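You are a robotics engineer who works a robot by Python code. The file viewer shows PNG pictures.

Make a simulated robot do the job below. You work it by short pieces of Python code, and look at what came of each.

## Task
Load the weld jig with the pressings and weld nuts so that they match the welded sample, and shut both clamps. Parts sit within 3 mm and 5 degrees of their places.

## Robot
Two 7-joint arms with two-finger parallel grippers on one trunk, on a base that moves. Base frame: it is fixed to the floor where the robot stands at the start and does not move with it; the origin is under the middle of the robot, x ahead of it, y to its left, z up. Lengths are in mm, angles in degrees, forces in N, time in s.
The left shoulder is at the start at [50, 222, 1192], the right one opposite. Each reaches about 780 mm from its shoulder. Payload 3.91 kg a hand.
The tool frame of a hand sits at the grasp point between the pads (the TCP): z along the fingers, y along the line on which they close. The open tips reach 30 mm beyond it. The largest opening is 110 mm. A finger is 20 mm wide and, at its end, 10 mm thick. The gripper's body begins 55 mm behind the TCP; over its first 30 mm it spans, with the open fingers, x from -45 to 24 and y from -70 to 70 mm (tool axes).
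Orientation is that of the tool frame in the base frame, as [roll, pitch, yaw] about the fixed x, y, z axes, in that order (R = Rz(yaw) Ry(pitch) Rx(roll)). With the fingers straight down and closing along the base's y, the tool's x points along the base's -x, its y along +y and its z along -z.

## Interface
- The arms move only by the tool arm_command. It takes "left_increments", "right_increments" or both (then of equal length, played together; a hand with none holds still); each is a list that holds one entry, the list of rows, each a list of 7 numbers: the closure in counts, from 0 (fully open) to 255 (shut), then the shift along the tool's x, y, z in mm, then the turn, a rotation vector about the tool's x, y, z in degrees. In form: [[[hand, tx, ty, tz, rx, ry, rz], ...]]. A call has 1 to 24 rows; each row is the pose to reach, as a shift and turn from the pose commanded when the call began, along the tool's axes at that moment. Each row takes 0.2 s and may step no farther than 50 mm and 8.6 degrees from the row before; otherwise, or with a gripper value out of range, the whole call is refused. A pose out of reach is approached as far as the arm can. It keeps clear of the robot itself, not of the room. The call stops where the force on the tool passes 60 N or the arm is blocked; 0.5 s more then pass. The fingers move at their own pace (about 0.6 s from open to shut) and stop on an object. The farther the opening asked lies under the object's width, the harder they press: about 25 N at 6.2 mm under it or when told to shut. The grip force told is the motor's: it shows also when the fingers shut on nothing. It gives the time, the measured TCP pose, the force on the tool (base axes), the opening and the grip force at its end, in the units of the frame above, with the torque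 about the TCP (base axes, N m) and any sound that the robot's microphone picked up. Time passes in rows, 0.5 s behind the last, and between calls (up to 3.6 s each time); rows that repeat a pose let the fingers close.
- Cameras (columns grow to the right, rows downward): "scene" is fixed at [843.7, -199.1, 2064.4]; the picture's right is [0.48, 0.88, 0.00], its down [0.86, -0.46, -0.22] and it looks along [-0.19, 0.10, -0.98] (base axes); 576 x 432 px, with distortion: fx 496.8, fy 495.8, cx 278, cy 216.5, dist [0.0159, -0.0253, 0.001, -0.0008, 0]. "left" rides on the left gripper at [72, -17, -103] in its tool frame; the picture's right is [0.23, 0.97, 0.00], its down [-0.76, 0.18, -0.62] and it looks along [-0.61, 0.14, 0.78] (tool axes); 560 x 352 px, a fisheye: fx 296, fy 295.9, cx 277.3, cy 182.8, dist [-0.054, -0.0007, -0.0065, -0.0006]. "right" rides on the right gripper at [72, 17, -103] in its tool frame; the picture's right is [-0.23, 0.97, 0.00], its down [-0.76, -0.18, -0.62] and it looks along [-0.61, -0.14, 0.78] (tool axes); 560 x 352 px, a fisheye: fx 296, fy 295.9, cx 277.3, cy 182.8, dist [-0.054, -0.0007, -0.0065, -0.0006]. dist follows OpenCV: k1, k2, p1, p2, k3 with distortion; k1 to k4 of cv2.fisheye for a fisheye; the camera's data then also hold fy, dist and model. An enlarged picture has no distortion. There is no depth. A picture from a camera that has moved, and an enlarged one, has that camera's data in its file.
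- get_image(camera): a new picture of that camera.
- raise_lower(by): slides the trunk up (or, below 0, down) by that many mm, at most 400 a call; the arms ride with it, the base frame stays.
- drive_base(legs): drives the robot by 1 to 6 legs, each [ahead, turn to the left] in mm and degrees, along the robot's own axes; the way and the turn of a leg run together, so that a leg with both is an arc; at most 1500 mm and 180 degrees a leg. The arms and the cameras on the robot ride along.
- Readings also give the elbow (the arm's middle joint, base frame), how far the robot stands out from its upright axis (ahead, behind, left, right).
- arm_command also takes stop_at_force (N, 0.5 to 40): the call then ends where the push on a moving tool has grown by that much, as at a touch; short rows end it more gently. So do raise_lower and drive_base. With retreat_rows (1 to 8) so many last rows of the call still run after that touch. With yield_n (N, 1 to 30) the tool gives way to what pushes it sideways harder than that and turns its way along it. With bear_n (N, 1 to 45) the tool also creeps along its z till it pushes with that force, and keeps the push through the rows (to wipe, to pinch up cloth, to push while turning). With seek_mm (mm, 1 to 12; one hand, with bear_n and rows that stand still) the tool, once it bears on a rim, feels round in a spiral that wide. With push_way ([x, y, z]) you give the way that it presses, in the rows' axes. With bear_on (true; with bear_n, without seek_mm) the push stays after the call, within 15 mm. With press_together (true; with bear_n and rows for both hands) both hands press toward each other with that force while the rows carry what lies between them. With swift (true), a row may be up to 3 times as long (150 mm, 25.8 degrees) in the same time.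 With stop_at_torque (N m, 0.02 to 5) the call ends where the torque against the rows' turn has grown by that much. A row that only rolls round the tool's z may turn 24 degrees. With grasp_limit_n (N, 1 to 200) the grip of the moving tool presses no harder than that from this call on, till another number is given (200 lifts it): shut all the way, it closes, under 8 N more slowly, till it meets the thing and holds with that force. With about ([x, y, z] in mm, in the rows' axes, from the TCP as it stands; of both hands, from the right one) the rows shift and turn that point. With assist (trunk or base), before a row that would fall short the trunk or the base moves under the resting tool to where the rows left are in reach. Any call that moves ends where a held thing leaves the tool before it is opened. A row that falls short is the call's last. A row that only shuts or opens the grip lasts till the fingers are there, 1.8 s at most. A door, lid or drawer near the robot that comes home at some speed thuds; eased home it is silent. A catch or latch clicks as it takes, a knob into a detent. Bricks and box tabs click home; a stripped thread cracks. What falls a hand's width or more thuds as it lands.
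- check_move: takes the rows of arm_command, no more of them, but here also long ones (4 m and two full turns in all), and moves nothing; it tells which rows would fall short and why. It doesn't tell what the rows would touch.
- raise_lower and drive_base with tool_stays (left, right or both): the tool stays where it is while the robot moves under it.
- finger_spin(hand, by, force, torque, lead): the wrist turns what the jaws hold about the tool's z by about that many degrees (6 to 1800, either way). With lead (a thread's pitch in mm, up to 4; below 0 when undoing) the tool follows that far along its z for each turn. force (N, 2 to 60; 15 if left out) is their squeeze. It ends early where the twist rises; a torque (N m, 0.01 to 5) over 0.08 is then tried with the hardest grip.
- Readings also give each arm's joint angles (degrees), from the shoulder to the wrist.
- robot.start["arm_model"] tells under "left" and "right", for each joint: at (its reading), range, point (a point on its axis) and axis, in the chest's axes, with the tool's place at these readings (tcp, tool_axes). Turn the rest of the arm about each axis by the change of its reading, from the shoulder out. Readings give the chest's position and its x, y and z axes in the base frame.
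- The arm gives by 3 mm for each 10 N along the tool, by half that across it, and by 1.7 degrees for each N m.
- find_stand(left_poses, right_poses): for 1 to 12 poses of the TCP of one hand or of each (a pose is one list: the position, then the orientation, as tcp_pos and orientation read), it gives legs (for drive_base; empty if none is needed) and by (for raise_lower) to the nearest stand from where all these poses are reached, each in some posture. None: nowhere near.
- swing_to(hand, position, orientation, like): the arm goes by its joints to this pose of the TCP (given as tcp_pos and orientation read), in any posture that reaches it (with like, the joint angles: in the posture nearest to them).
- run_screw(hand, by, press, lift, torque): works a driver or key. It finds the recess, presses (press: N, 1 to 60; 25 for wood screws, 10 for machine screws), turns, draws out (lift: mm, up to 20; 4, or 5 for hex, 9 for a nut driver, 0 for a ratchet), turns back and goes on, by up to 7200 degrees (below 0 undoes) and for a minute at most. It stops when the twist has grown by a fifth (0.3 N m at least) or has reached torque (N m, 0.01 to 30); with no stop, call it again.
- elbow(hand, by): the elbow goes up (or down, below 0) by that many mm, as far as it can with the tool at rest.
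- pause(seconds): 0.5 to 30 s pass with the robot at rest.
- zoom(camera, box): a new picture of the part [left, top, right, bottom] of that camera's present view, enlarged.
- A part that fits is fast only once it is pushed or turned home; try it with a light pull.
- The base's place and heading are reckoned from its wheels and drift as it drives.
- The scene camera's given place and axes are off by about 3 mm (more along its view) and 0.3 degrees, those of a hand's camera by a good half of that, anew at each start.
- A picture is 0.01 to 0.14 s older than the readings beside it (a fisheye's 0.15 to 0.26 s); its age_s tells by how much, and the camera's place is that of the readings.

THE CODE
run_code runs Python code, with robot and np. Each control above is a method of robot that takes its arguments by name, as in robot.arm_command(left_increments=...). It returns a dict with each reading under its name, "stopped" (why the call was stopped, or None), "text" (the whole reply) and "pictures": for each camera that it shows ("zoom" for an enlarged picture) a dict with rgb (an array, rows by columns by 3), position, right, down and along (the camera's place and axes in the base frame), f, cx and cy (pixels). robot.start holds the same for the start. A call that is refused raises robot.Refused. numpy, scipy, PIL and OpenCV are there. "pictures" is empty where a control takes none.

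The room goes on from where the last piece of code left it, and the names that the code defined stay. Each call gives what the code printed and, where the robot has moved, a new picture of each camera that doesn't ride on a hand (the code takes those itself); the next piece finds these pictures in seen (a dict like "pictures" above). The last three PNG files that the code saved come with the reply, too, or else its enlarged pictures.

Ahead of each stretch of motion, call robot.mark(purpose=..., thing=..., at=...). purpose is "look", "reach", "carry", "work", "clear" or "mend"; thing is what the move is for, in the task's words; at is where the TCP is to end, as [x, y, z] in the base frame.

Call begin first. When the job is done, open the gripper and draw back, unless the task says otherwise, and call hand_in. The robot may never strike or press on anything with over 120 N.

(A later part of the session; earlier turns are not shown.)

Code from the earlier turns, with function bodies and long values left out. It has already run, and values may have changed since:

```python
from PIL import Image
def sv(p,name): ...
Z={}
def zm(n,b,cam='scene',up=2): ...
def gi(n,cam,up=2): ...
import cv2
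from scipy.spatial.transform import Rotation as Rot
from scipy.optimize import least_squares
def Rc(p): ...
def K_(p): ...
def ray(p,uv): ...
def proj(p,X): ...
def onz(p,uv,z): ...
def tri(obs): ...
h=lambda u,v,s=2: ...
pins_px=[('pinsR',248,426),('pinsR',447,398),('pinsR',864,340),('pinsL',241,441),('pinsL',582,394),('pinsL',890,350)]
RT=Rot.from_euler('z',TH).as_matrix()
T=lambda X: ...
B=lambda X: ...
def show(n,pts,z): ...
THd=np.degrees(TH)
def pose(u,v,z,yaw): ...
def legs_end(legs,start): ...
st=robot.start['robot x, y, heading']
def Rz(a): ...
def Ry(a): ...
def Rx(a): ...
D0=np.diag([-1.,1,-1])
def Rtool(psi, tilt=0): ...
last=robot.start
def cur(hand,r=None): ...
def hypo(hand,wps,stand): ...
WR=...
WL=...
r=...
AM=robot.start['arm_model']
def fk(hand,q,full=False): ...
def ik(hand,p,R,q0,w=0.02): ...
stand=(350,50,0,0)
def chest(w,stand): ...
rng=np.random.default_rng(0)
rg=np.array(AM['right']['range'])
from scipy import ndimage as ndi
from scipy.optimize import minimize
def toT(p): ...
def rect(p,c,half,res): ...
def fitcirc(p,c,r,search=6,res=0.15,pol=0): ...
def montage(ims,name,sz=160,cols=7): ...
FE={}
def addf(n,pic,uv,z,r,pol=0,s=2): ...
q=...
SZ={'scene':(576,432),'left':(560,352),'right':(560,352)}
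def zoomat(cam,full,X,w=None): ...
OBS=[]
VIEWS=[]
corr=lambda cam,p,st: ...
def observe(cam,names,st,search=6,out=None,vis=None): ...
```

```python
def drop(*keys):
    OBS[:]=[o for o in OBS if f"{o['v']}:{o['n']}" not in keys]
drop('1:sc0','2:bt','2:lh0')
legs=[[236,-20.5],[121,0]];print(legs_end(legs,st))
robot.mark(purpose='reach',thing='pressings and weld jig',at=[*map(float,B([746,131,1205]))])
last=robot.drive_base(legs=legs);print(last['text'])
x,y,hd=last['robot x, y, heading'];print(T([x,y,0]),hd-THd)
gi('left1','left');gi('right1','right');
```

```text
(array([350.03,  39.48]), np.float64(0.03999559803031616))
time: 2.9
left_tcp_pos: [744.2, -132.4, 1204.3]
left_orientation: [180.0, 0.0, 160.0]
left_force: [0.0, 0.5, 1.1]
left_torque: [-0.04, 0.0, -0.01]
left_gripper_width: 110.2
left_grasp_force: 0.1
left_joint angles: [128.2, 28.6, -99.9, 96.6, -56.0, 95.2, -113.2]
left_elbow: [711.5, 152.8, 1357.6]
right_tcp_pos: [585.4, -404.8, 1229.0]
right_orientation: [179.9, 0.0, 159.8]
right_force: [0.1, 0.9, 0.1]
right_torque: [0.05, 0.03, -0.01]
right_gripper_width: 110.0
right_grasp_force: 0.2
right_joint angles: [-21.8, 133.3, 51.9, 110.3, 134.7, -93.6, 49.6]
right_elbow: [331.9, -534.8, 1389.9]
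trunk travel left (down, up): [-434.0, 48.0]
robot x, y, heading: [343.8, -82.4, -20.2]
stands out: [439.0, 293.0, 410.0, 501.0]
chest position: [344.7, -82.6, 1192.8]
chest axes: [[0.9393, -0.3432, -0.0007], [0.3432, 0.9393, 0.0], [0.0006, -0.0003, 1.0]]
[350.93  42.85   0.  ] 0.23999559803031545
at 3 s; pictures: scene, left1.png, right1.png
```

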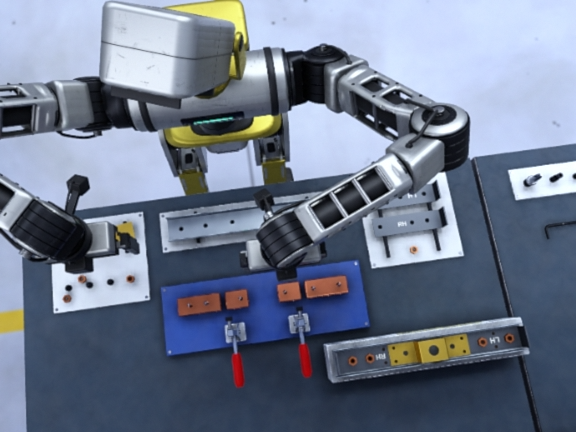

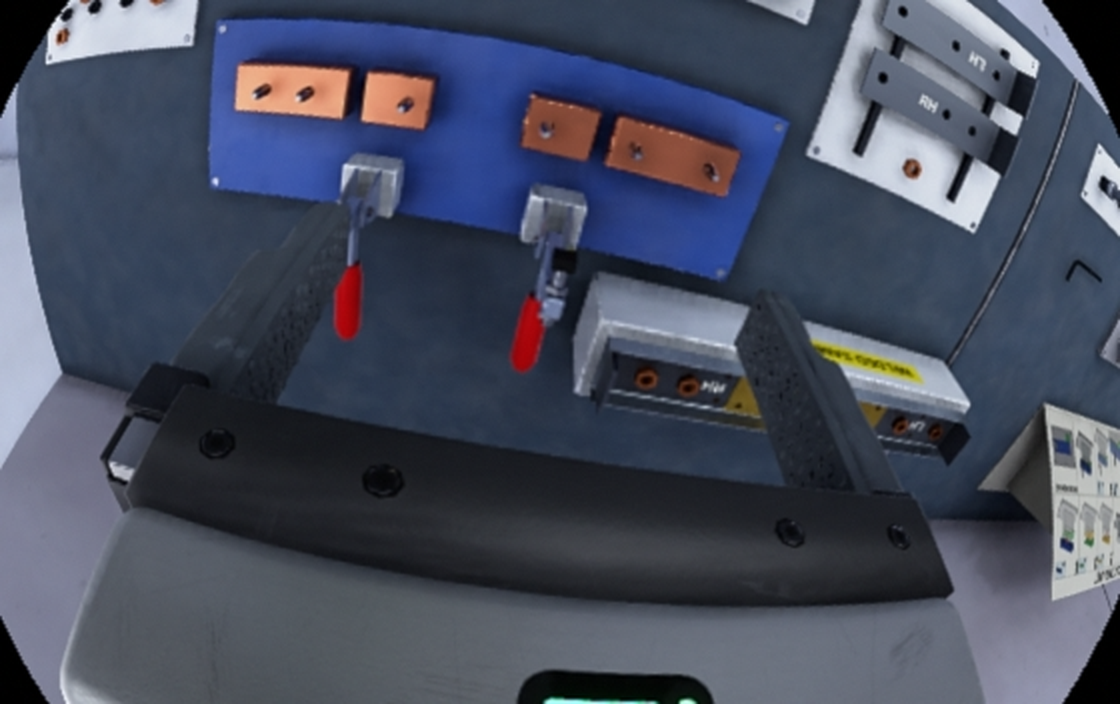

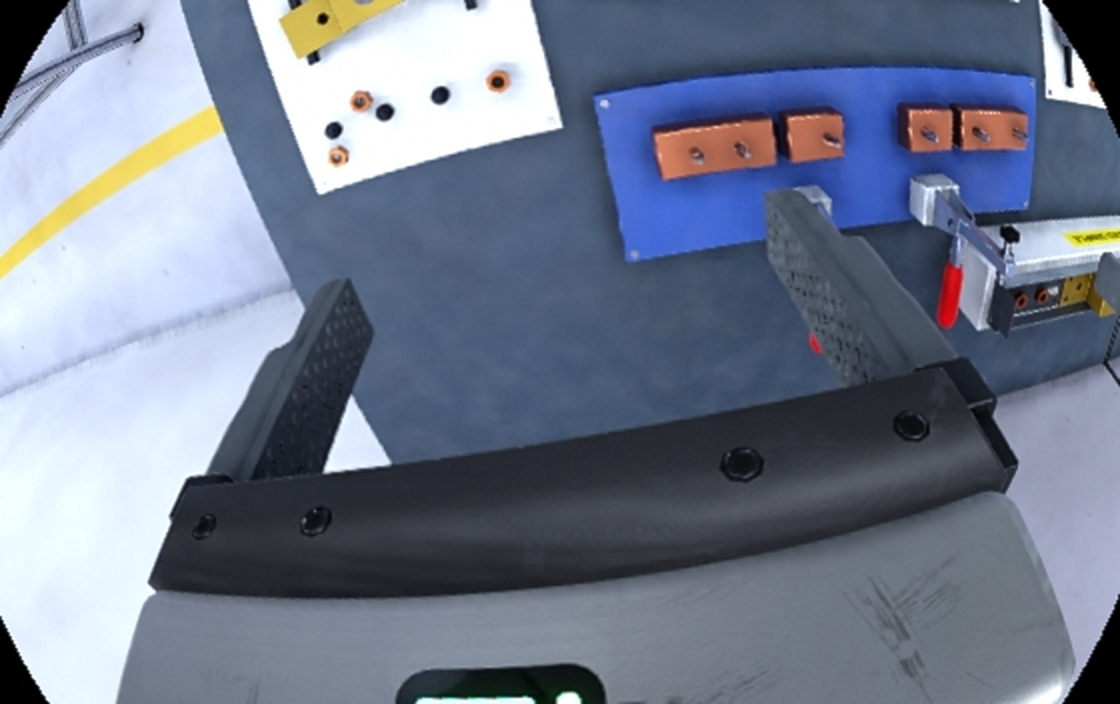

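```python
FE['bt']['X']=T(onz(Z['bridge'],h(510,382),899))
observe('left',['sj0','sj1','sj2','sj3','sl1','sl3','sl2','sc3','sr3','lh0','lh1','lh2','rh0','rh1','rh2'],1,10);
observe('right',['sj0','sj1','sj2','sj3','sr1','sr3','sl1','br0'],1,12);
zm('rclamp',[445,80,535,170],'right');
```

```text
3 sj0 [ 739.37 -144.49  862.  ] [4.44 5.67] 3.57 1.06
3 sj1 [ 883.62 -143.74  862.  ] [4.21 5.7 ] 3.57 0.94
3 sj2 [736.77 319.35 862.  ] [0.93 3.92] 3.48 0.71
3 sj3 [880.74 320.32 862.  ] [0.69 3.97] 3.52 0.74
3 sl1 [745.43 365.02 852.  ] [0.75 3.1 ] 3.81 0.86
3 sl3 [744.15 577.91 852.  ] [-0.41  1.39] 3.8 0.9
3 sl2 [536.78 580.09 852.  ] [-3.65  3.87] 4.02 0.47
3 sc3 [636.02 308.65 852.  ] [1.8  3.15] 3.97 0.64
3 sr3 [ 748.54 -190.13  852.  ] [4.3  4.97] 4.01 0.61
3 lh0 [588.93 390.61 864.  ] [1.51 2.39] 5.3 1.11
3 lh1 [588.11 456.45 864.  ] [0.97 2.32] 5.21 1.03
3 lh2 [587.28 516.14 864.  ] [0.63 1.96] 4.93 0.75
3 rh0 [656.4  393.38 864.  ] [1.35 3.02] 5.3 1.08
3 rh1 [655.62 473.09 864.  ] [0.9  2.58] 5.25 0.96
3 rh2 [655.2  510.96 864.  ] [0.27 2.26] 5.21 0.85
4 sj0 [ 731.77 -142.19  862.  ] [-3.16  7.96] 3.49 0.96
4 sj1 [ 875.75 -141.36  862.  ] [-3.65  8.07] 3.75 0.52
4 sj2 [730.71 324.2  862.  ] [-5.13  8.78] 3.39 0.43
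4 sj3 [874.91 323.75 862.  ] [-5.14  7.39] 3.5 0.6
4 sr1 [ 741.33 -402.59  852.  ] [-3.11  7.43] 4.07 0.53
4 sr3 [ 740.66 -188.32  852.  ] [-3.58  6.78] 4.01 0.67
4 sl1 [739.16 369.67 852.  ] [-5.51  7.76] 3.85 0.77
4 br0 [ 593.13 -343.9   864.  ] [-2.94  6.52] 5.2 1.03
rclamp 707.6 -461.0 501.1 (560, 560, 3)
at 3 s; pictures: obs_left.png, obs_right.png, rclamp.png
```

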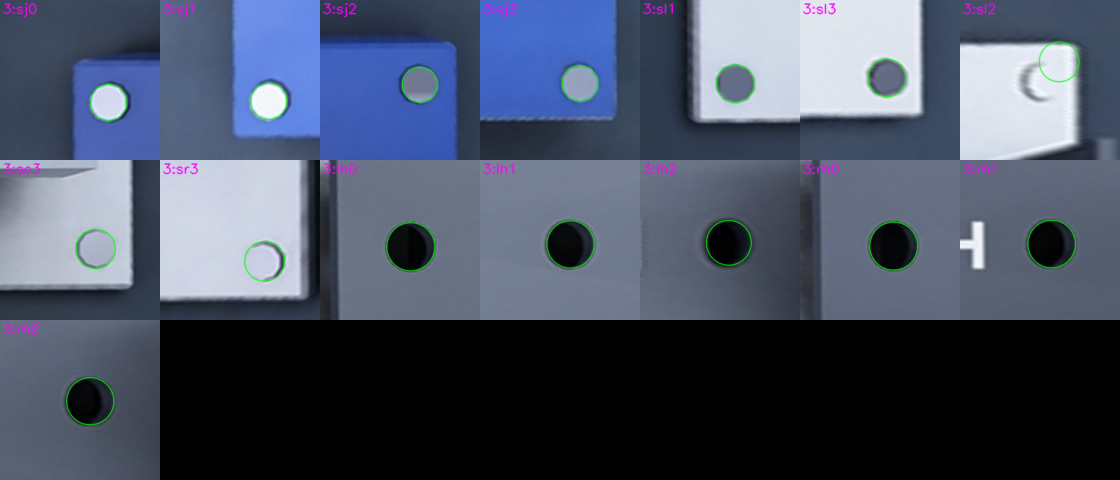

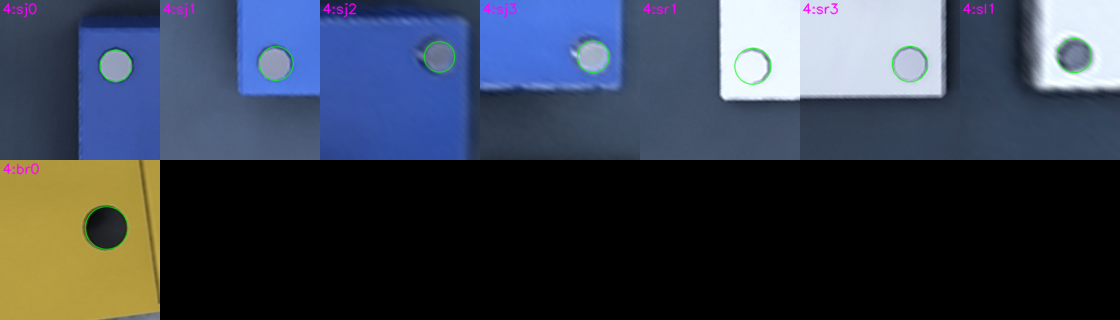

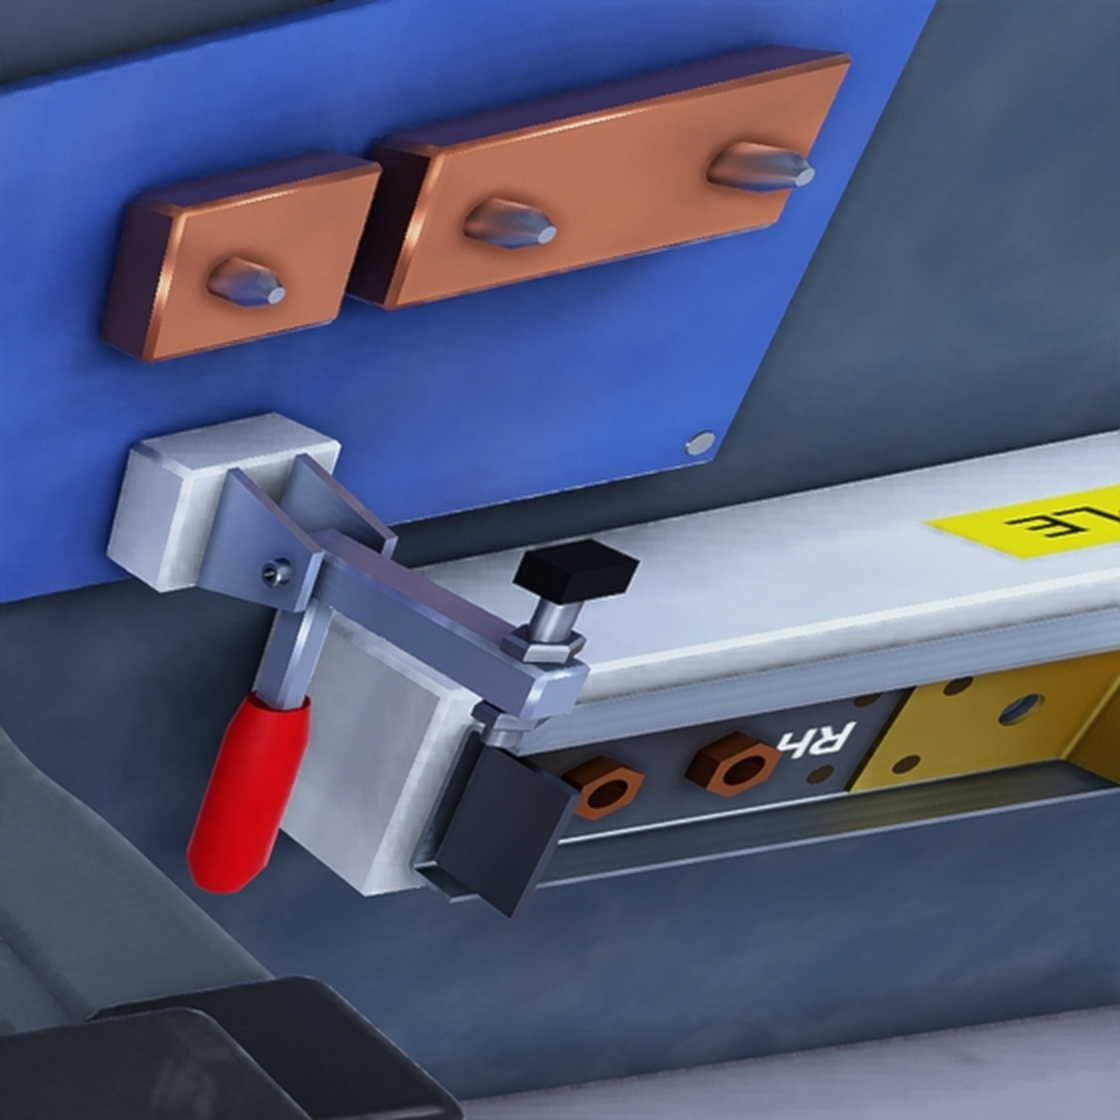

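```python
drop('3:sl2','3:lh2')
CAL={c:np.zeros(6) for c in ('scene','left','right')};STO={0:np.zeros(3),1:np.zeros(3)};REF=1
def applyc(raw,c6,s3,n6=None):
    R=Rc(raw);p=np.array(raw['position'])+R@c6[:3];R=R@Rot.from_rotvec(np.radians(c6[3:])).as_matrix()
    if n6 is not None: p=p+n6[:3];R=Rot.from_rotvec(np.radians(n6[3:])).as_matrix()@R
    S=Rz(s3[2]);o=np.array([700,80,0.]);return S@(p-o)+o+[s3[0],s3[1],0],S@R
def corr(cam,raw,st,n6=None):
    p,R=applyc(raw,CAL[cam],STO[0 if cam=='scene' else st],n6);q=dict(raw)
    q['position']=p;q['right'],q['down'],q['along']=R.T;return q
def zgrp(n):
    if n[:2] in('sc','sl','sr'): return 'tray'
    if n[:2] in('sj','ch','lh','rh','br'): return n[:2]
    if n in('p0','p1','p4','p5'): return 'pout'
    if n in('p2','p3'): return 'pin'
    return n
def BA(verbose=True):
    cnt={}
    for o in OBS: cnt[o['n']]=cnt.get(o['n'],0)+1
    names=list(cnt);grps=sorted({zgrp(n) for n in names});cams=list(CAL);sts=[s for s in STO if s!=REF]
    gi_=np.array([grps.index(zgrp(n)) for n in names]);z0=np.array([np.mean([FE[n]['X'][2] for n in names if zgrp(n)==g]) for g in grps])
    nv=len(VIEWS);ov=np.array([o['v'] for o in OBS]);on=np.array([names.index(o['n']) for o in OBS]);od=np.array([o['d'] for o in OBS]);ow=np.array([o.get('w',1.) for o in OBS])
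    x0=np.r_[np.concatenate([CAL[c] for c in cams]),np.concatenate([STO[s] for s in sts]),np.concatenate([v.get('n6',np.zeros(6)) for v in VIEWS]),np.concatenate([FE[n]['X'][:2] for n in names]),z0]
    def un(x):
        a,b,c,d,e=np.split(x,np.cumsum([18,3*len(sts),6*nv,2*len(names)]))
        return a.reshape(3,6),b.reshape(-1,3),c.reshape(-1,6),np.c_[d.reshape(-1,2),e[gi_]],e
    def f(x,raw=False):
        C,S,N,X,e=un(x);PP=[];RR=[]
        for v,n6 in zip(VIEWS,N):
            s=0 if v['cam']=='scene' else v['st']
            p,R=applyc(v['raw'],C[cams.index(v['cam'])],np.zeros(3) if s==REF else S[sts.index(s)],n6);PP.append(p);RR.append(R)
        PP=np.array(PP)[ov];RR=np.array(RR)[ov];dw=np.einsum('nij,nj->ni',RR,od);dv=X[on]-PP
        er=dv-dw*(dv*dw).sum(1)[:,None]
        if raw: return er
        sg=np.array([[.01]*6 if v['cam']=='scene' else [.4,.4,.4,.06,.06,.06] for v in VIEWS])
        return np.r_[(er*ow[:,None]/0.15).ravel(),(C/np.array([[3,3,6,.3,.3,.3],[1.7]*3+[.18]*3,[1.7]*3+[.18]*3])).ravel(),(S/[6,6,.7]).ravel(),(N/sg).ravel(),(e-z0)/50]
    s=least_squares(f,x0,loss='soft_l1',f_scale=2.,x_scale='jac',max_nfev=25);C,S,N,X,e=un(s.x)
    for c,v in zip(cams,C): CAL[c]=v
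    for k,v in zip(sts,S): STO[k]=v
    for v,n6 in zip(VIEWS,N): v['n6']=n6
    for n,v in zip(names,X): FE[n]['X']=v
    er=np.linalg.norm(f(s.x,True),axis=1)
    print('rms',np.sqrt((er**2).mean()).round(2),[(OBS[i]['v'],OBS[i]['n'],round(float(er[i]),1)) for i in np.argsort(-er)[:6]])
    print(CAL,STO);print(dict(zip(grps,e.round(1).tolist())))
    if verbose: print(N[-6:])
def manual(vi,pic,n,uv,X0=None,s=2,w=0.5):
    p=Z[pic];u,v=h(*uv,s);o,d=ray(p,(u,v));d=Rc(p).T@d
    if n not in FE: FE[n]=dict(X=np.array(X0,float),r=2,pol=0)
    OBS.append(dict(v=vi,n=n,d=d,w=w))
for n,q in dict(p3=(275,294),p4=(546,234),p5=(804,176)).items(): manual(4,'rclamp',n,q)
manual(4,'rclamp','hingeL',(270,574),[857,144,920]);manual(0,'clampL','hingeL',(469,232))
manual(4,'rclamp','armtopL',(564,690),[857,159,1000]);manual(0,'clampL','armtopL',(561,217))
manual(4,'rclamp','endL',(218,881),[976,159,920],w=.2);manual(0,'clampL','endL',(628,814))
manual(4,'rclamp','begL',(281,701),[904,159,920],w=.3);manual(0,'clampL','begL',(573,450))
manual(2,'rbridge','bt',(526,574))
BA()
for n in FE: print(n,FE[n]['X'])
```

```text
rms 0.12 [(0, 'armtopL', 0.5), (4, 'armtopL', 0.5), (2, 'sj0', 0.4), (4, 'endL', 0.3), (0, 'sc3', 0.3), (4, 'sr3', 0.2)]
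{'scene': array([ 2.09,  1.96,  4.61,  0.27, -0.02, -0.01]), 'left': array([ 0.34, -0.67, -2.27,  0.13,  0.01,  0.2 ]), 'right': array([-0.12,  0.44,  1.28, -0.25, -0.03, -0.03])} {0: array([2.53, 2.39, 0.17]), 1: array([0., 0., 0.])}
{'armtopL': 1013.8, 'begL': 930.9, 'br': 866.0, 'bt': 900.6, 'ch': 866.1, 'endL': 929.1, 'hingeL': 929.9, 'lh': 867.2, 'pin': 911.2, 'pout': 911.5, 'rh': 867.1, 'sj': 864.6, 'tray': 854.2}
[[ 0.    0.   -0.    0.    0.    0.  ]
 [ 0.17  0.19 -0.27  0.    0.   -0.  ]
 [-0.19 -0.21  0.06 -0.03  0.01  0.02]
 [-0.34 -0.12  0.34  0.01  0.02 -0.01]
 [ 0.33  0.11 -0.1   0.02 -0.04 -0.02]]
sc0 [ 550.28 -133.64  854.22]
sc1 [ 634.06 -133.37  854.22]
sc2 [549.23 308.94 854.22]
sc3 [632.91 309.18 854.22]
sl0 [539.06 364.76 854.22]
sl1 [742.29 365.29 854.22]
sl2 [538.5  578.04 854.22]
sl3 [741.8  578.55 854.22]
sr0 [ 540.91 -403.02  854.22]
sr1 [ 744.39 -402.48  854.22]
sr2 [ 540.44 -189.52  854.22]
sr3 [ 743.84 -188.95  854.22]
sj0 [ 734.71 -143.23  864.56]
sj1 [ 878.29 -142.57  864.56]
sj2 [733.55 319.52 864.56]
sj3 [877.09 319.85 864.56]
ch0 [592.06 -89.59 866.06]
ch1 [591.86 -29.81 866.06]
ch2 [591.76  36.01 866.06]
ch3 [591.45 139.68 866.06]
ch4 [591.29 219.4  866.06]
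ch5 [591.24 257.37 866.06]
lh0 [586.18 390.85 867.25]
lh1 [585.61 456.68 867.25]
lh2 [585.06 516.53 867.25]
rh0 [653.55 393.38 867.15]
rh1 [652.98 473.11 867.15]
rh2 [652.72 511.01 867.15]
br0 [ 596.9  -343.76  866.01]
br1 [ 583.2  -241.06  866.01]
bt [ 589.81 -292.6   900.58]
p0 [781.45 -81.18 911.49]
p1 [781.38 -43.3  911.49]
p2 [781.11  36.52 911.2 ]
p3 [780.82 140.17 911.2 ]
p4 [780.71 205.97 911.49]
p5 [780.52 265.89 911.49]
hingeL [855.59 147.81 929.93]
armtopL [ 855.27  163.01 1013.82]
endL [970.63 162.95 929.08]
begL [900.38 162.34 930.9 ]
at 3 s; pictures: none, as the robot has not moved
```

```python
def curT(hand,r=None):
    p,R=cur(hand,r);return T(p),RT.T@R
def cnt(w): return float(np.clip(255*(1-w/110),0,255))
GR={'left':0.,'right':0.};ANG={'left':np.array([0.,0.]),'right':np.array([0.,0.])}
def plan(hand,wps,vmax=42,amax=8.2,blend=40,ease=2):
    """wps: (u,v,z,psi[,tilt]) in the bench frame -> list of (p,R), corners rounded"""
    p0,R0=curT(hand)
    W=np.array([np.r_[p0,ANG[hand]]]+[np.r_[w,0][:5] for w in wps],float)
    Rerr=Rot.from_matrix(R0@Rtool(*W[0,3:]).T).as_rotvec()
    pts=[W[0]]
    for i in range(1,len(W)-1):
        a,b,c=W[i-1],W[i],W[i+1];la=max(np.linalg.norm((b-a)[:3]),1e-6);lc=max(np.linalg.norm((c-b)[:3]),1e-6)
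        s=b+(a-b)*min(.5,blend/la);e=b+(c-b)*min(.5,blend/lc)
        pts+=[(1-t)**2*s+2*t*(1-t)*b+t*t*e for t in np.linspace(0,1,15)]
    pts=np.array(pts+[W[-1]]);d=np.diff(pts,axis=0)
    c=np.r_[0,np.cumsum(np.maximum(np.linalg.norm(d[:,:3],axis=1)/vmax,np.linalg.norm(d[:,3:],axis=1)/amax)+1e-9)]
    n=1
    while True:
        k=np.arange(n);sp=np.minimum(1,np.minimum((k+1)/(ease),(n-k)/(ease+1)))
        if sp.sum()>=c[-1]: break
        n+=1
    s=np.cumsum(sp)/sp.sum();out=[]
    for t in s:
        w=np.array([np.interp(t*c[-1],c,pts[:,j]) for j in range(5)])
        out.append((w[:3],Rot.from_rotvec(Rerr*(1-t)).as_matrix()@Rtool(*w[3:])))
    return out,W[-1,3:]
def torows(poses,g,base):
    p0,R0=base
    return [[float(gg),*map(float,R0.T@(p-p0)),*map(float,Rot.from_matrix(R0.T@R).as_rotvec(degrees=True))] for (p,R),gg in zip(poses,g)]
def rep(hand,r=None):
    r=r or last;p,R=curT(hand,r)
    print(hand,'t',r['time'],'p',p,'rpy',Rot.from_matrix(R@D0.T).as_euler('zyx',degrees=True),'F',T(r[hand+'_force']),'M',T(r[hand+'_torque']),'w',r[hand+'_gripper_width'],r[hand+'_grasp_force'],'q',r[hand+'_joint angles'],'stop',r['stopped'],r['robot x, y, heading'],r['chest position'])
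    known=set(robot.start.keys())
    for k in r:
        if k not in known: print('  ',k,r[k])
def run(hand,poses,g,**kw):
    global last
    base=curT(hand);nc=(len(poses)+23)//24;sz=-(-len(poses)//nc)
    for i in range(0,len(poses),sz):
        last=robot.arm_command(**{hand+'_increments':[torows(poses[i:i+sz],g[i:i+sz],base)]},**kw)
        base=poses[i:i+sz][-1];GR[hand]=g[i:i+sz][-1];rep(hand)
        if last['stopped']: print(last['text']);return False
    return True
def go(hand,wps,w=None,wspan=(0.,0.6),pk={},**kw):
    poses,a=plan(hand,wps,**pk);n=len(poses)
    g=np.full(n,GR[hand]) if w is None else np.interp((np.arange(n)+1)/n,wspan,[GR[hand],cnt(w)])
    ok=run(hand,poses,g,**kw);ANG[hand]=a;return ok
def chk(hand,wps):
    r=robot.check_move(**{hand+'_increments':[torows([(np.array(w[:3],float),Rtool(*w[3:])) for w in wps],[GR[hand]]*len(wps),curT(hand))]});print(r['text']);return 'every row' in r['text']
def mark(purpose,thing,p): robot.mark(purpose=purpose,thing=thing,at=[float(round(x,1)) for x in B(p[:3])])
chk('left',[(591.6,88,965,90),(591.6,88,888,90),(591.6,88,930,90),(700,88,1075,100),(720,88,1075,180),(760,88,1075,265),(781,88,1000,270),(781,88,913,270),(781,88,1060,270),(652,545,1000,180),(652,545,902,180),(652,545,1060,180),(700,200,1060,90),(781,-116,1000,0),(781,-116,928,0)])
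chk('left',[(591.6,88,965,90),(700,88,1075,100),(720,88,1075,180),(760,88,1075,265),(781,88,1000,276),(781,88,913,276)])
```

```text
left hand would fall short: row 6, 7, 8, 9, 10 (row 6: joint 7 at its end (1 is at the shoulder); short by 3.0 mm and 24.0 degrees; another posture of the arm reaches the last pose; with assist the robot looks for a place from which the rows are in reach)
left hand would fall short: row 4, 5, 6 (row 4: joint 7 at its end (1 is at the shoulder); short by 3.0 mm and 24.0 degrees; another posture of the arm reaches the last pose; with assist the robot looks for a place from which the rows are in reach)
at 3 s; pictures: scene
```

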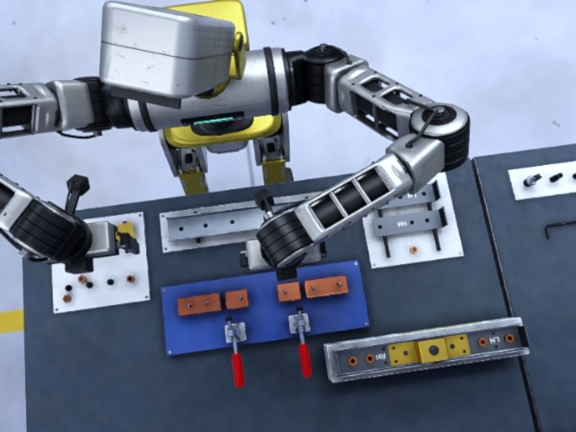

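```python
chk('left',[(591.6,88,965,-90),(591.6,88,888,-90),(591.6,88,930,-90),(700,88,1075,-60),(720,88,1075,0),(760,88,1075,85),(781,88,1000,90),(781,88,913,90),(781,88,1060,90),(652,545,1000,179),(652,545,902,179),(652,545,1060,179),(700,200,1060,90),(781,-116,1000,0),(781,-116,928,0)])
stand=(351.8,43,0.3,0)
q=np.array(last['left_joint angles'])
for w in [(670,110,1080,-45),(591.6,88,965,-90),(591.6,88,888,-90),(700,88,1075,-60),(720,88,1075,0),(781,88,1000,90),(781,88,913,90)]:
    q,e=ik('left',*chest(w,stand),q);print(w,q.round(0),round(e,1),fk('left',q,True)[2][3].round(0))
```

```text
every row is in reach
(670, 110, 1080, -45) [ 116.   29. -100.  122.  -69.   81. -137.] 0.0 [294. 351. 114.]
(591.6, 88, 965, -90) [ 103.   19. -109.  135.  -91.   71. -156.] 0.0 [332. 300.  59.]
(591.6, 88, 888, -90) [  93.   16. -119.  130. -107.   67. -153.] 0.0 [341. 286.   6.]
(700, 88, 1075, -60) [ 111.   25.  -97.  113.  -72.   84. -154.] 0.0 [311. 328.  97.]
(720, 88, 1075, 0) [ 116.   23. -104.  109.  -68.   79.  -99.] 0.0 [305. 321. 119.]
(781, 88, 1000, 90) [ 114.   16. -120.   97.  -68.   66.  -20.] 0.0 [320. 286. 109.]
(781, 88, 913, 90) [ 105.   12. -126.   94.  -76.   57.  -18.] 0.0 [338. 271.  62.]
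at 3 s; pictures: scene
```

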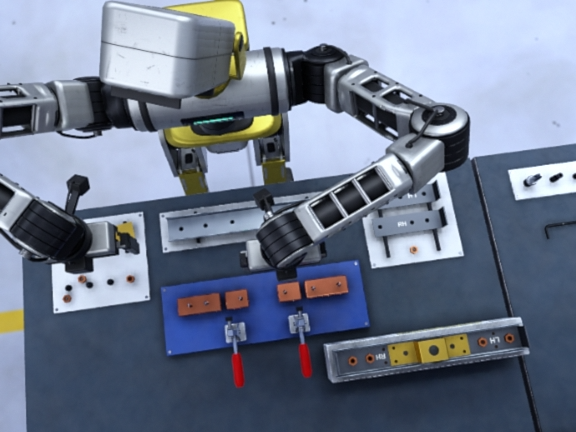

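```python
zm('gR',[20,168,160,278]);zm('gL',[215,178,355,288]);
def ov(pic,hand,boxes,name):
    p=corr('scene',toT(Z[pic]),0);im=np.array(Image.open(pic+'.png'));t,R=curT(hand)
    for (x0,x1,y0,y1,z),col in boxes:
        P_=np.array([[x0,y0,z],[x1,y0,z],[x1,y1,z],[x0,y1,z]],float)@R.T+t
        cv2.polylines(im,[np.int32(proj(p,P_)*2+.5)],True,col,1,cv2.LINE_AA)
    Image.fromarray(im).save(name+'.png')
ov('gR','right',[((52,92,-3,37,-110),(255,0,0)),((-45,24,-70,70,-85),(0,255,0)),((-10,10,-55,55,30),(255,255,0))],'gR')
ov('gL','left',[((52,92,-37,3,-110),(255,0,0)),((-45,24,-70,70,-85),(0,255,0)),((-10,10,-55,55,30),(255,255,0))],'gL')
SC=lambda n:corr('scene',toT(Z[n]),0)
for n,qs in (('clampR',[(430,28),(514,18),(487,200),(503,305)]),('clampL',[(497,48),(571,38),(561,217)])):
    print([onz(SC(n),h(*q),1011) for q in qs])
```

```text
gR 1963.3 1028.7 192.0 (435, 576, 3)
gL 1961.8 260.1 152.3 (435, 576, 3)
[array([ 823.65,    7.72, 1011.  ]), array([ 823.96,   23.15, 1011.  ]), array([ 855.51,   14.54, 1011.  ]), array([ 874.29,   15.28, 1011.  ])]
[array([ 823.24,  155.47, 1011.  ]), array([ 823.3 ,  169.55, 1011.  ]), array([ 855.67,  162.85, 1011.  ])]
at 3 s; pictures: gR.png, gL.png
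```

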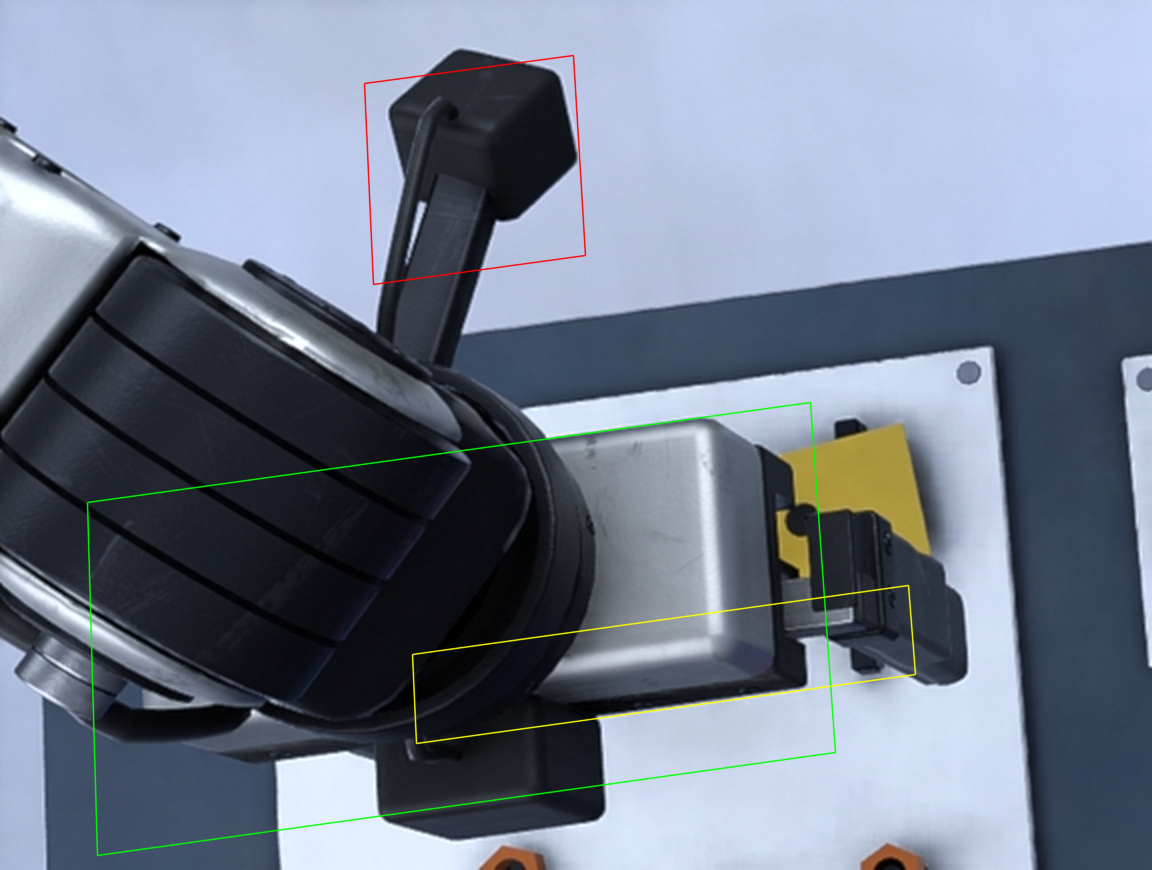

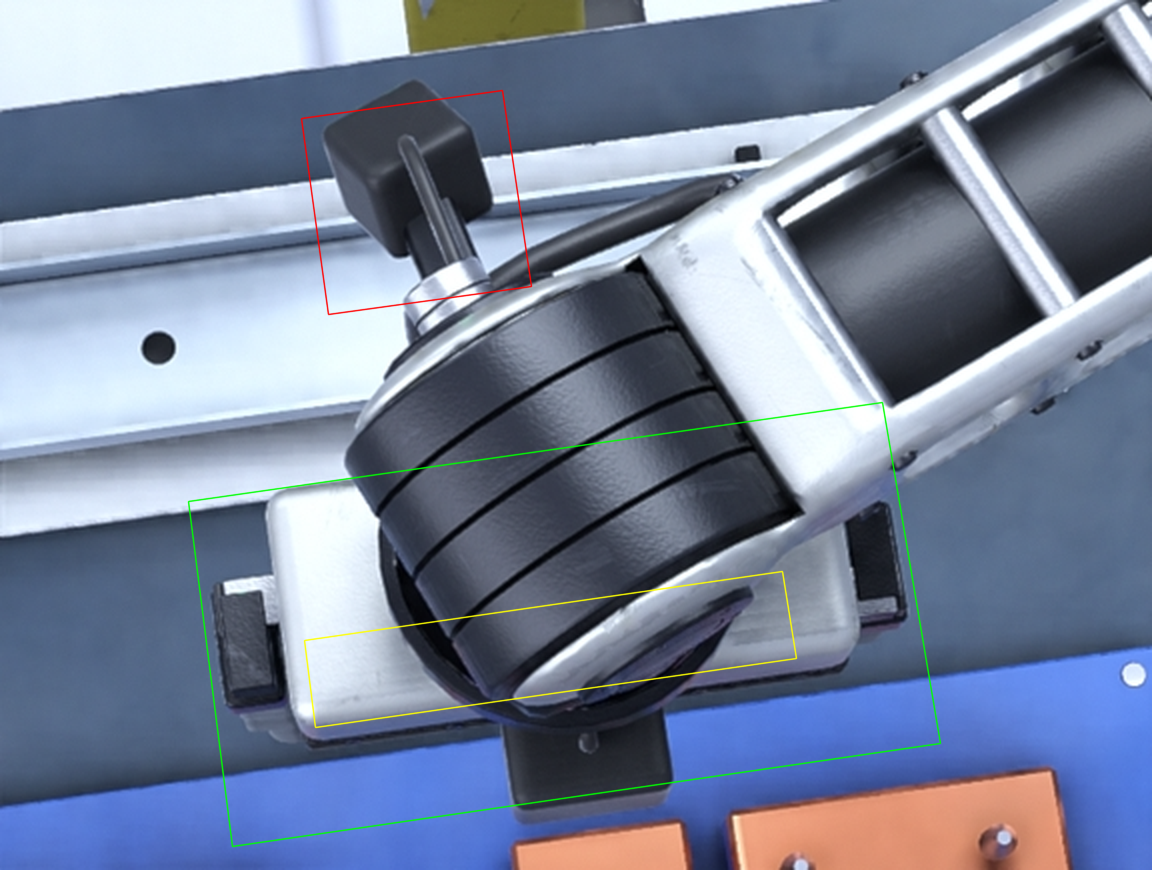

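```python
mark('reach','channel pressing',(591.6,88,891))
go('left',[(600,88,1040,-86),(591.6,88,945,-90)],w=78)
gi('l2','left')
observe('left',['ch2','ch3','ch1','ch0','sj0','sc0','sc1'],1,5);
```

```text
left t 6.2 p [590.79  87.64 944.7 ] rpy [-90.06  -0.     0.1 ] F [-0.66 -0.24 -0.6 ] M [-0.03  0.02  0.  ] w 77.2 0.1 q [98.9, 18.6, -111.2, 133.7, -96.6, 71.0, -156.0] stop None [344.3, -82.6, -20.2] [343.2, -83.0, 1192.5]
   left joints allow a turn about the tool's z of [10.0, -330.0]
5 ch2 [588.84  36.46 866.06] [-2.92  0.45] 5.41 1.23
5 ch3 [588.58 139.65 866.06] [-2.87 -0.03] 5.33 1.26
5 ch1 [588.86 -28.73 866.06] [-3.    1.08] 5.27 0.74
5 ch0 [591.35 -89.19 866.06] [-0.72  0.4 ] 5.32 0.13
5 sj0 [ 738.11 -144.72  864.56] [ 3.39 -1.49] 3.73 0.14
5 sc0 [ 551.2  -128.62  854.22] [0.92 5.02] 4.13 0.2
5 sc1 [ 629.35 -130.89  854.22] [-4.71  2.47] 3.91 0.14
at 6 s; pictures: scene, l2.png, obs_left.png
```

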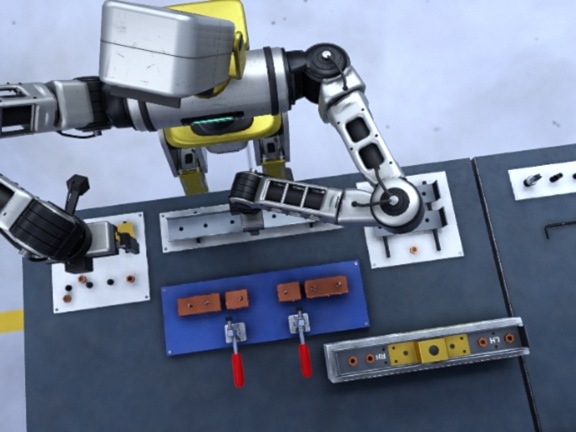

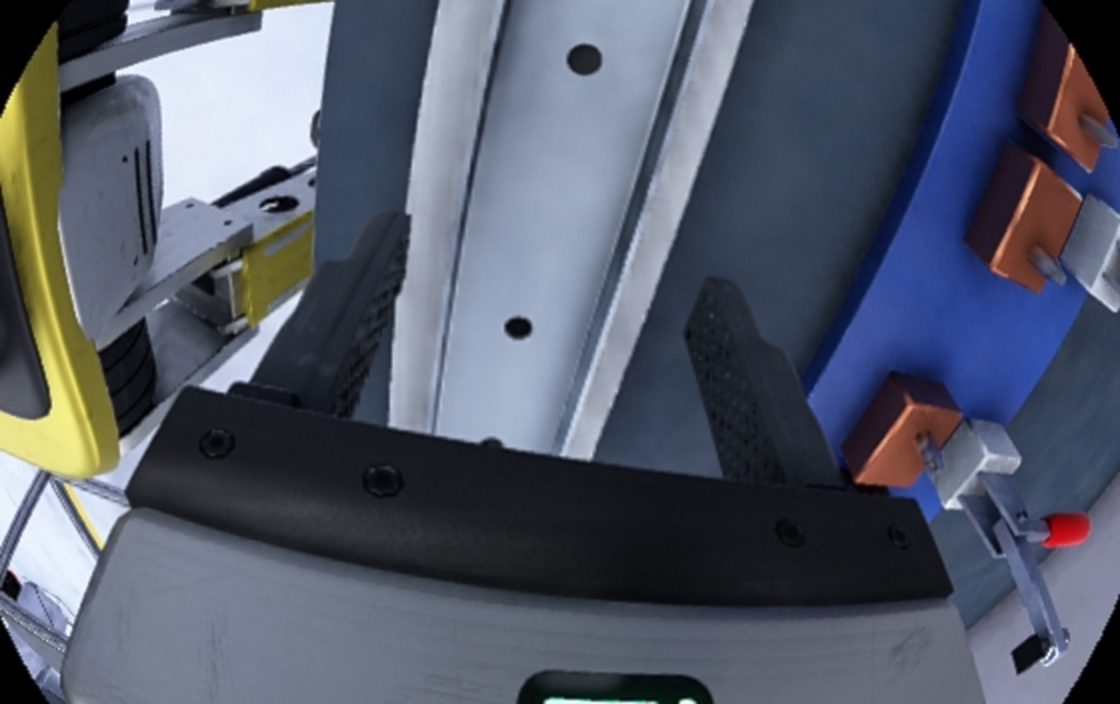

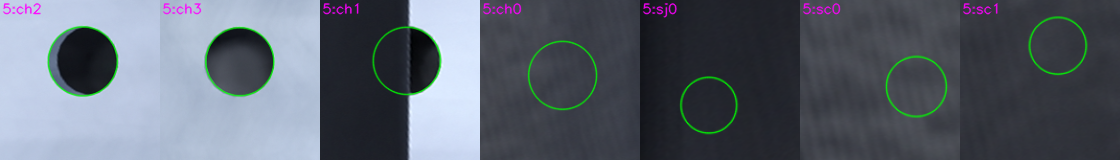

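```python
drop('5:ch1','5:ch0','5:sj0','5:sc0','5:sc1')
observe('left',['p2','p3','p4'],1,4.5);
BA()
for n in ['ch2','ch3','p0','p2','p3','p5']: print(n,FE[n]['X'])
def tipview(hand,name='tips'):
    full=corr(hand,toT(robot.get_image(camera=hand)['pictures'][hand]),REF);t,R=curT(hand);w=last[hand+'_gripper_width'];ims=[]
    for s in (-1,1):
        P_=np.array([[10,s*w/2,10],[10,s*w/2,30],[-10,s*w/2,30],[-10,s*w/2,10]])@R.T+t
        z=zoomat(hand,full,P_.mean(0),45);im=np.clip(255*(np.asarray(z['rgb'])/255.)**.55,0,255).astype(np.uint8).copy()
        cv2.polylines(im,[np.int32(proj(z,P_)*16)],False,(255,0,0),1,cv2.LINE_AA,4);ims.append(im)
    Image.fromarray(np.hstack(ims)).save(name+'.png')
tipview('left')
```

```text
6 p2 [778.57  40.88 911.2 ] [-2.54  4.36] 2.09 0.24
6 p3 [777.51 139.92 911.2 ] [-3.31 -0.24] 2.08 0.46
p4 out of view
rms 0.2 [(0, 'p2', 1.3), (6, 'p3', 0.7), (6, 'p2', 0.6), (0, 'armtopL', 0.5), (4, 'armtopL', 0.5), (0, 'p3', 0.4)]
{'scene': array([ 2.24,  4.5 ,  0.47,  0.32, -0.02, -0.02]), 'left': array([ 0.53, -0.88, -2.55,  0.15,  0.05,  0.22]), 'right': array([-1.41,  0.18,  1.14, -0.23, -0.02, -0.04])} {0: array([0.53, 2.79, 0.19]), 1: array([0., 0., 0.])}
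{'armtopL': 1012.0, 'begL': 928.7, 'br': 863.6, 'bt': 898.3, 'ch': 863.7, 'endL': 926.8, 'hingeL': 927.7, 'lh': 864.8, 'pin': 909.0, 'pout': 909.2, 'rh': 864.7, 'sj': 862.1, 'tray': 851.7}
[[ 0.18  0.22 -0.31 -0.02 -0.01  0.01]
 [-0.25 -0.24  0.12 -0.03  0.01  0.01]
 [-0.33 -0.11  0.1  -0.02  0.01  0.01]
 [ 0.36  0.06 -0.16  0.01 -0.04 -0.01]
 [ 1.26  0.15 -0.24  0.02 -0.05  0.03]
 [-1.47 -0.1   0.6  -0.02 -0.   -0.07]]
ch2 [590.81  35.76 863.66]
ch3 [590.46 140.01 863.66]
p0 [781.6 -81.9 909.2]
p2 [781.4   37.64 908.99]
p3 [780.8  140.18 908.99]
p5 [780.5  266.93 909.2 ]
at 6 s; pictures: obs_left.png, tips.png
```

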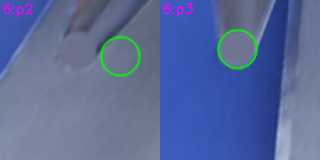

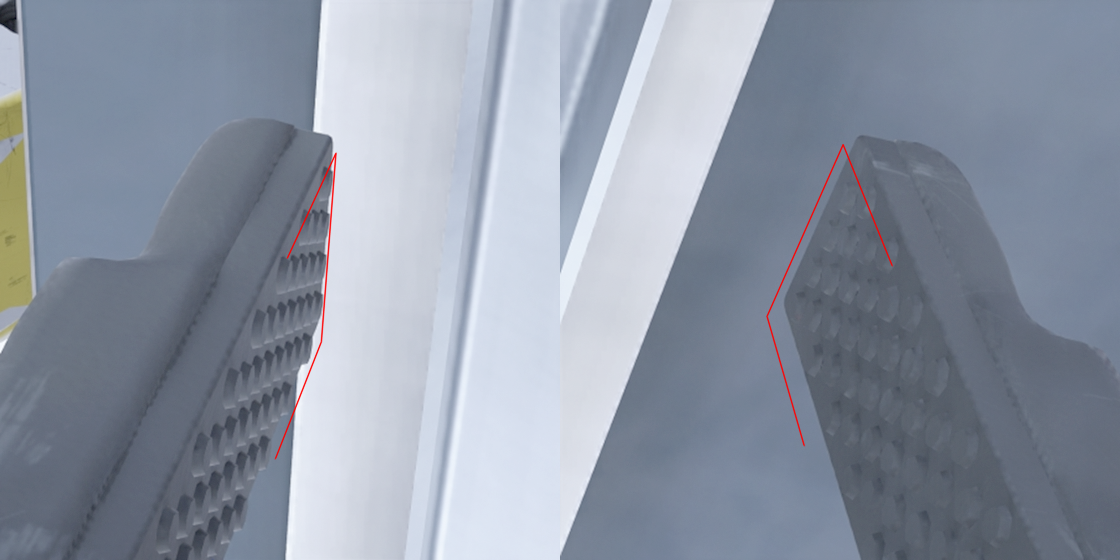

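```python
drop('6:p2')
for o in OBS:
    if o['v']==6:o['v']=5
VIEWS.pop()
def camtool(hand,raw,r):
    t,R=curT(hand,r);return R.T@(raw['position']-t),R.T@Rc(raw)
np.set_printoptions(precision=4)
print(*camtool('left',VIEWS[1]['raw'],robot.start));print(*camtool('left',VIEWS[5]['raw'],last))
print(*camtool('right',VIEWS[2]['raw'],robot.start));r=robot.get_image(camera='right');print(r.keys());print(*camtool('right',toT(r['pictures']['right']),last))
np.set_printoptions(precision=2)
print(curT('right'),VIEWS[4]['raw']['position'],T(r['pictures']['right']['position']))
observe('right',['sj0','sj1','sr1','sr3','br0'],1,5);
```

```text
[  73.361  -17.344 -101.6  ] [[ 0.2263 -0.7608 -0.6082]
 [ 0.974   0.1773  0.1407]
 [ 0.0008 -0.6242  0.7812]]
[  73.9797  -17.3435 -103.071 ] [[ 0.2254 -0.7615 -0.6077]
 [ 0.9743  0.1767  0.1398]
 [ 0.0009 -0.6236  0.7818]]
[  73.7478   17.571  -104.9289] [[-0.2266 -0.7623 -0.6062]
 [ 0.974  -0.1774 -0.1409]
 [-0.0001 -0.6224  0.7827]]
dict_keys(['stopped', 'text', 'taken', 'pictures'])
[  71.5337   17.6586 -105.5693] [[-0.2254 -0.7623 -0.6067]
 [ 0.9743 -0.1753 -0.1416]
 [ 0.0016 -0.623   0.7822]]
(array([ 689.72, -174.95, 1229.1 ]), array([[-1., -0., -0.],
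       [-0.,  1.,  0.],
       [ 0.,  0., -1.]])) [ 618.3 -157.7 1334.6] [ 618.12 -157.77 1334.7 ]
6 sj0 [ 732.49 -144.5   862.06] [-2.13 -0.2 ] 3.51 0.98
6 sj1 [ 877.07 -144.11  862.06] [-1.84 -0.55] 3.46 0.65
6 sr1 [ 742.21 -405.74  851.72] [-2.24 -0.93] 4.04 0.55
6 sr3 [ 741.7  -190.64  851.72] [-2.1  -0.41] 4.03 0.67
6 br0 [ 593.71 -346.55  863.6 ] [-2.49 -0.66] 5.2 1.05
at 6 s; pictures: obs_right.png
```

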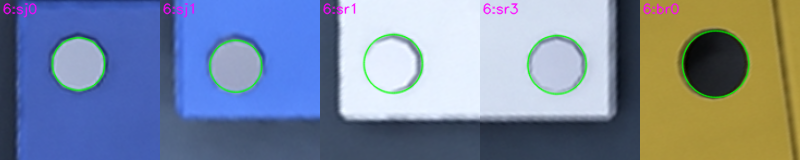

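```python
import inspect
DIST=[('p0','p5',348),('ch0','ch5',348),('sj0','sj2',464),('sj1','sj3',464),('p2','p3',104),('ch2','ch3',104)]
def BA(verbose=True):
    cnt_={}
    for o in OBS: cnt_[o['n']]=cnt_.get(o['n'],0)+1
    names=list(cnt_);grps=sorted({zgrp(n) for n in names});cams=list(CAL);sts=[s for s in STO if s!=REF]
    gi_=np.array([grps.index(zgrp(n)) for n in names]);z0=np.array([np.mean([FE[n]['X'][2] for n in names if zgrp(n)==g]) for g in grps])
    nv=len(VIEWS);ov=np.array([o['v'] for o in OBS]);on=np.array([names.index(o['n']) for o in OBS]);od=np.array([o['d'] for o in OBS]);ow=np.array([o.get('w',1.) for o in OBS])
    x0=np.r_[np.concatenate([CAL[c] for c in cams]),np.concatenate([STO[s] for s in sts]),np.concatenate([v.get('n6',np.zeros(6)) for v in VIEWS]),np.concatenate([FE[n]['X'][:2] for n in names]),z0]
    sg=np.array([[.01]*6 if v['cam']=='scene' else [1.2,.6,.6,.08,.08,.08] for v in VIEWS])
    def un(x):
        a,b,c,d,e=np.split(x,np.cumsum([18,3*len(sts),6*nv,2*len(names)]))
        return a.reshape(3,6),b.reshape(-1,3),c.reshape(-1,6),np.c_[d.reshape(-1,2),e[gi_]],e
    def f(x,raw=False):
        C,S,N,X,e=un(x);PP=[];RR=[]
        for v,n6 in zip(VIEWS,N):
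            s=0 if v['cam']=='scene' else v['st']
            p,R=applyc(v['raw'],C[cams.index(v['cam'])],np.zeros(3) if s==REF else S[sts.index(s)],n6);PP.append(p);RR.append(R)
        PP=np.array(PP)[ov];RR=np.array(RR)[ov];dw=np.einsum('nij,nj->ni',RR,od);dv=X[on]-PP
        er=dv-dw*(dv*dw).sum(1)[:,None]
        if raw: return er
        dd=[(np.linalg.norm(X[names.index(a)]-X[names.index(b)])-L)/.25 for a,b,L in DIST]
        return np.r_[(er*ow[:,None]/0.15).ravel(),(C/np.array([[3,3,6,.3,.3,.3],[1.7]*3+[.18]*3,[1.7]*3+[.18]*3])).ravel(),(S/[6,6,.7]).ravel(),(N/sg).ravel(),(e-z0)/50,dd]
    s=least_squares(f,x0,loss='soft_l1',f_scale=2.,x_scale='jac',max_nfev=20);C,S,N,X,e=un(s.x)
    for c,v in zip(cams,C): CAL[c]=v
    for k,v in zip(sts,S): STO[k]=v
    for v,n6 in zip(VIEWS,N): v['n6']=n6
    for n,v in zip(names,X): FE[n]['X']=v
    er=np.linalg.norm(f(s.x,True),axis=1)
    print('rms',np.sqrt((er**2).mean()).round(2),[(OBS[i]['v'],OBS[i]['n'],round(float(er[i]),1)) for i in np.argsort(-er)[:6]])
    print(CAL,STO);print(dict(zip(grps,e.round(1).tolist())))
    if verbose: print(N[-6:])
BA()
for n in ['ch2','ch3','p0','p1','p2','p3','p4','p5']: print(n,FE[n]['X'])
hand='left';full=corr(hand,VIEWS[5]['raw'],REF);t,R=curT(hand);w=last['left_gripper_width']
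print(R.T@(full['position']-t))
Z['tA']=zm('tA',[160,95,240,175],'left');Z['tB']=zm('tB',[320,120,400,200],'left')
for n in('tA','tB'):
    im=np.array(Image.open(n+'.png'));Image.fromarray(np.uint8(255*(im/255.)**.55)).save(n+'.png')
```

```text
rms 0.12 [(0, 'armtopL', 0.5), (4, 'armtopL', 0.5), (2, 'sj0', 0.4), (4, 'endL', 0.3), (0, 'sc3', 0.3), (4, 'sj1', 0.2)]
{'scene': array([ 2.21,  1.91,  2.08,  0.26, -0.02, -0.03]), 'left': array([ 1.1 , -1.13, -2.72,  0.1 ,  0.02,  0.16]), 'right': array([-0.65, -0.14,  0.84, -0.25,  0.  , -0.04])} {0: array([0.7 , 2.74, 0.17]), 1: array([0., 0., 0.])}
{'armtopL': 1013.2, 'begL': 930.0, 'br': 864.8, 'bt': 899.5, 'ch': 864.9, 'endL': 928.1, 'hingeL': 929.0, 'lh': 866.1, 'pin': 910.4, 'pout': 910.6, 'rh': 866.0, 'sj': 863.5, 'tray': 853.0}
[[ 0.13  0.19 -0.27 -0.    0.02 -0.01]
 [-0.41 -0.24  0.18 -0.04 -0.02  0.01]
 [-1.46 -0.2   0.44  0.02  0.01 -0.03]
 [-0.28  0.12  0.22  0.   -0.01 -0.03]
 [ 0.39  0.07 -0.02 -0.01  0.01  0.02]
 [ 1.25 -0.02 -0.53  0.03 -0.02  0.02]]
ch2 [590.    36.27 864.89]
ch3 [589.65 140.25 864.89]
p0 [780.27 -81.2  910.59]
p1 [780.19 -43.23 910.59]
p2 [779.91  36.8  910.43]
p3 [779.6  140.75 910.43]
p4 [779.46 206.76 910.59]
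p5 [779.27 266.84 910.59]
[  76.74  -16.85 -104.5 ]
tA 1793.3 787.5 598.2 (560, 560, 3)
tB 1818.0 -265.2 434.1 (560, 560, 3)
at 6 s; pictures: tA.png, tB.png
```

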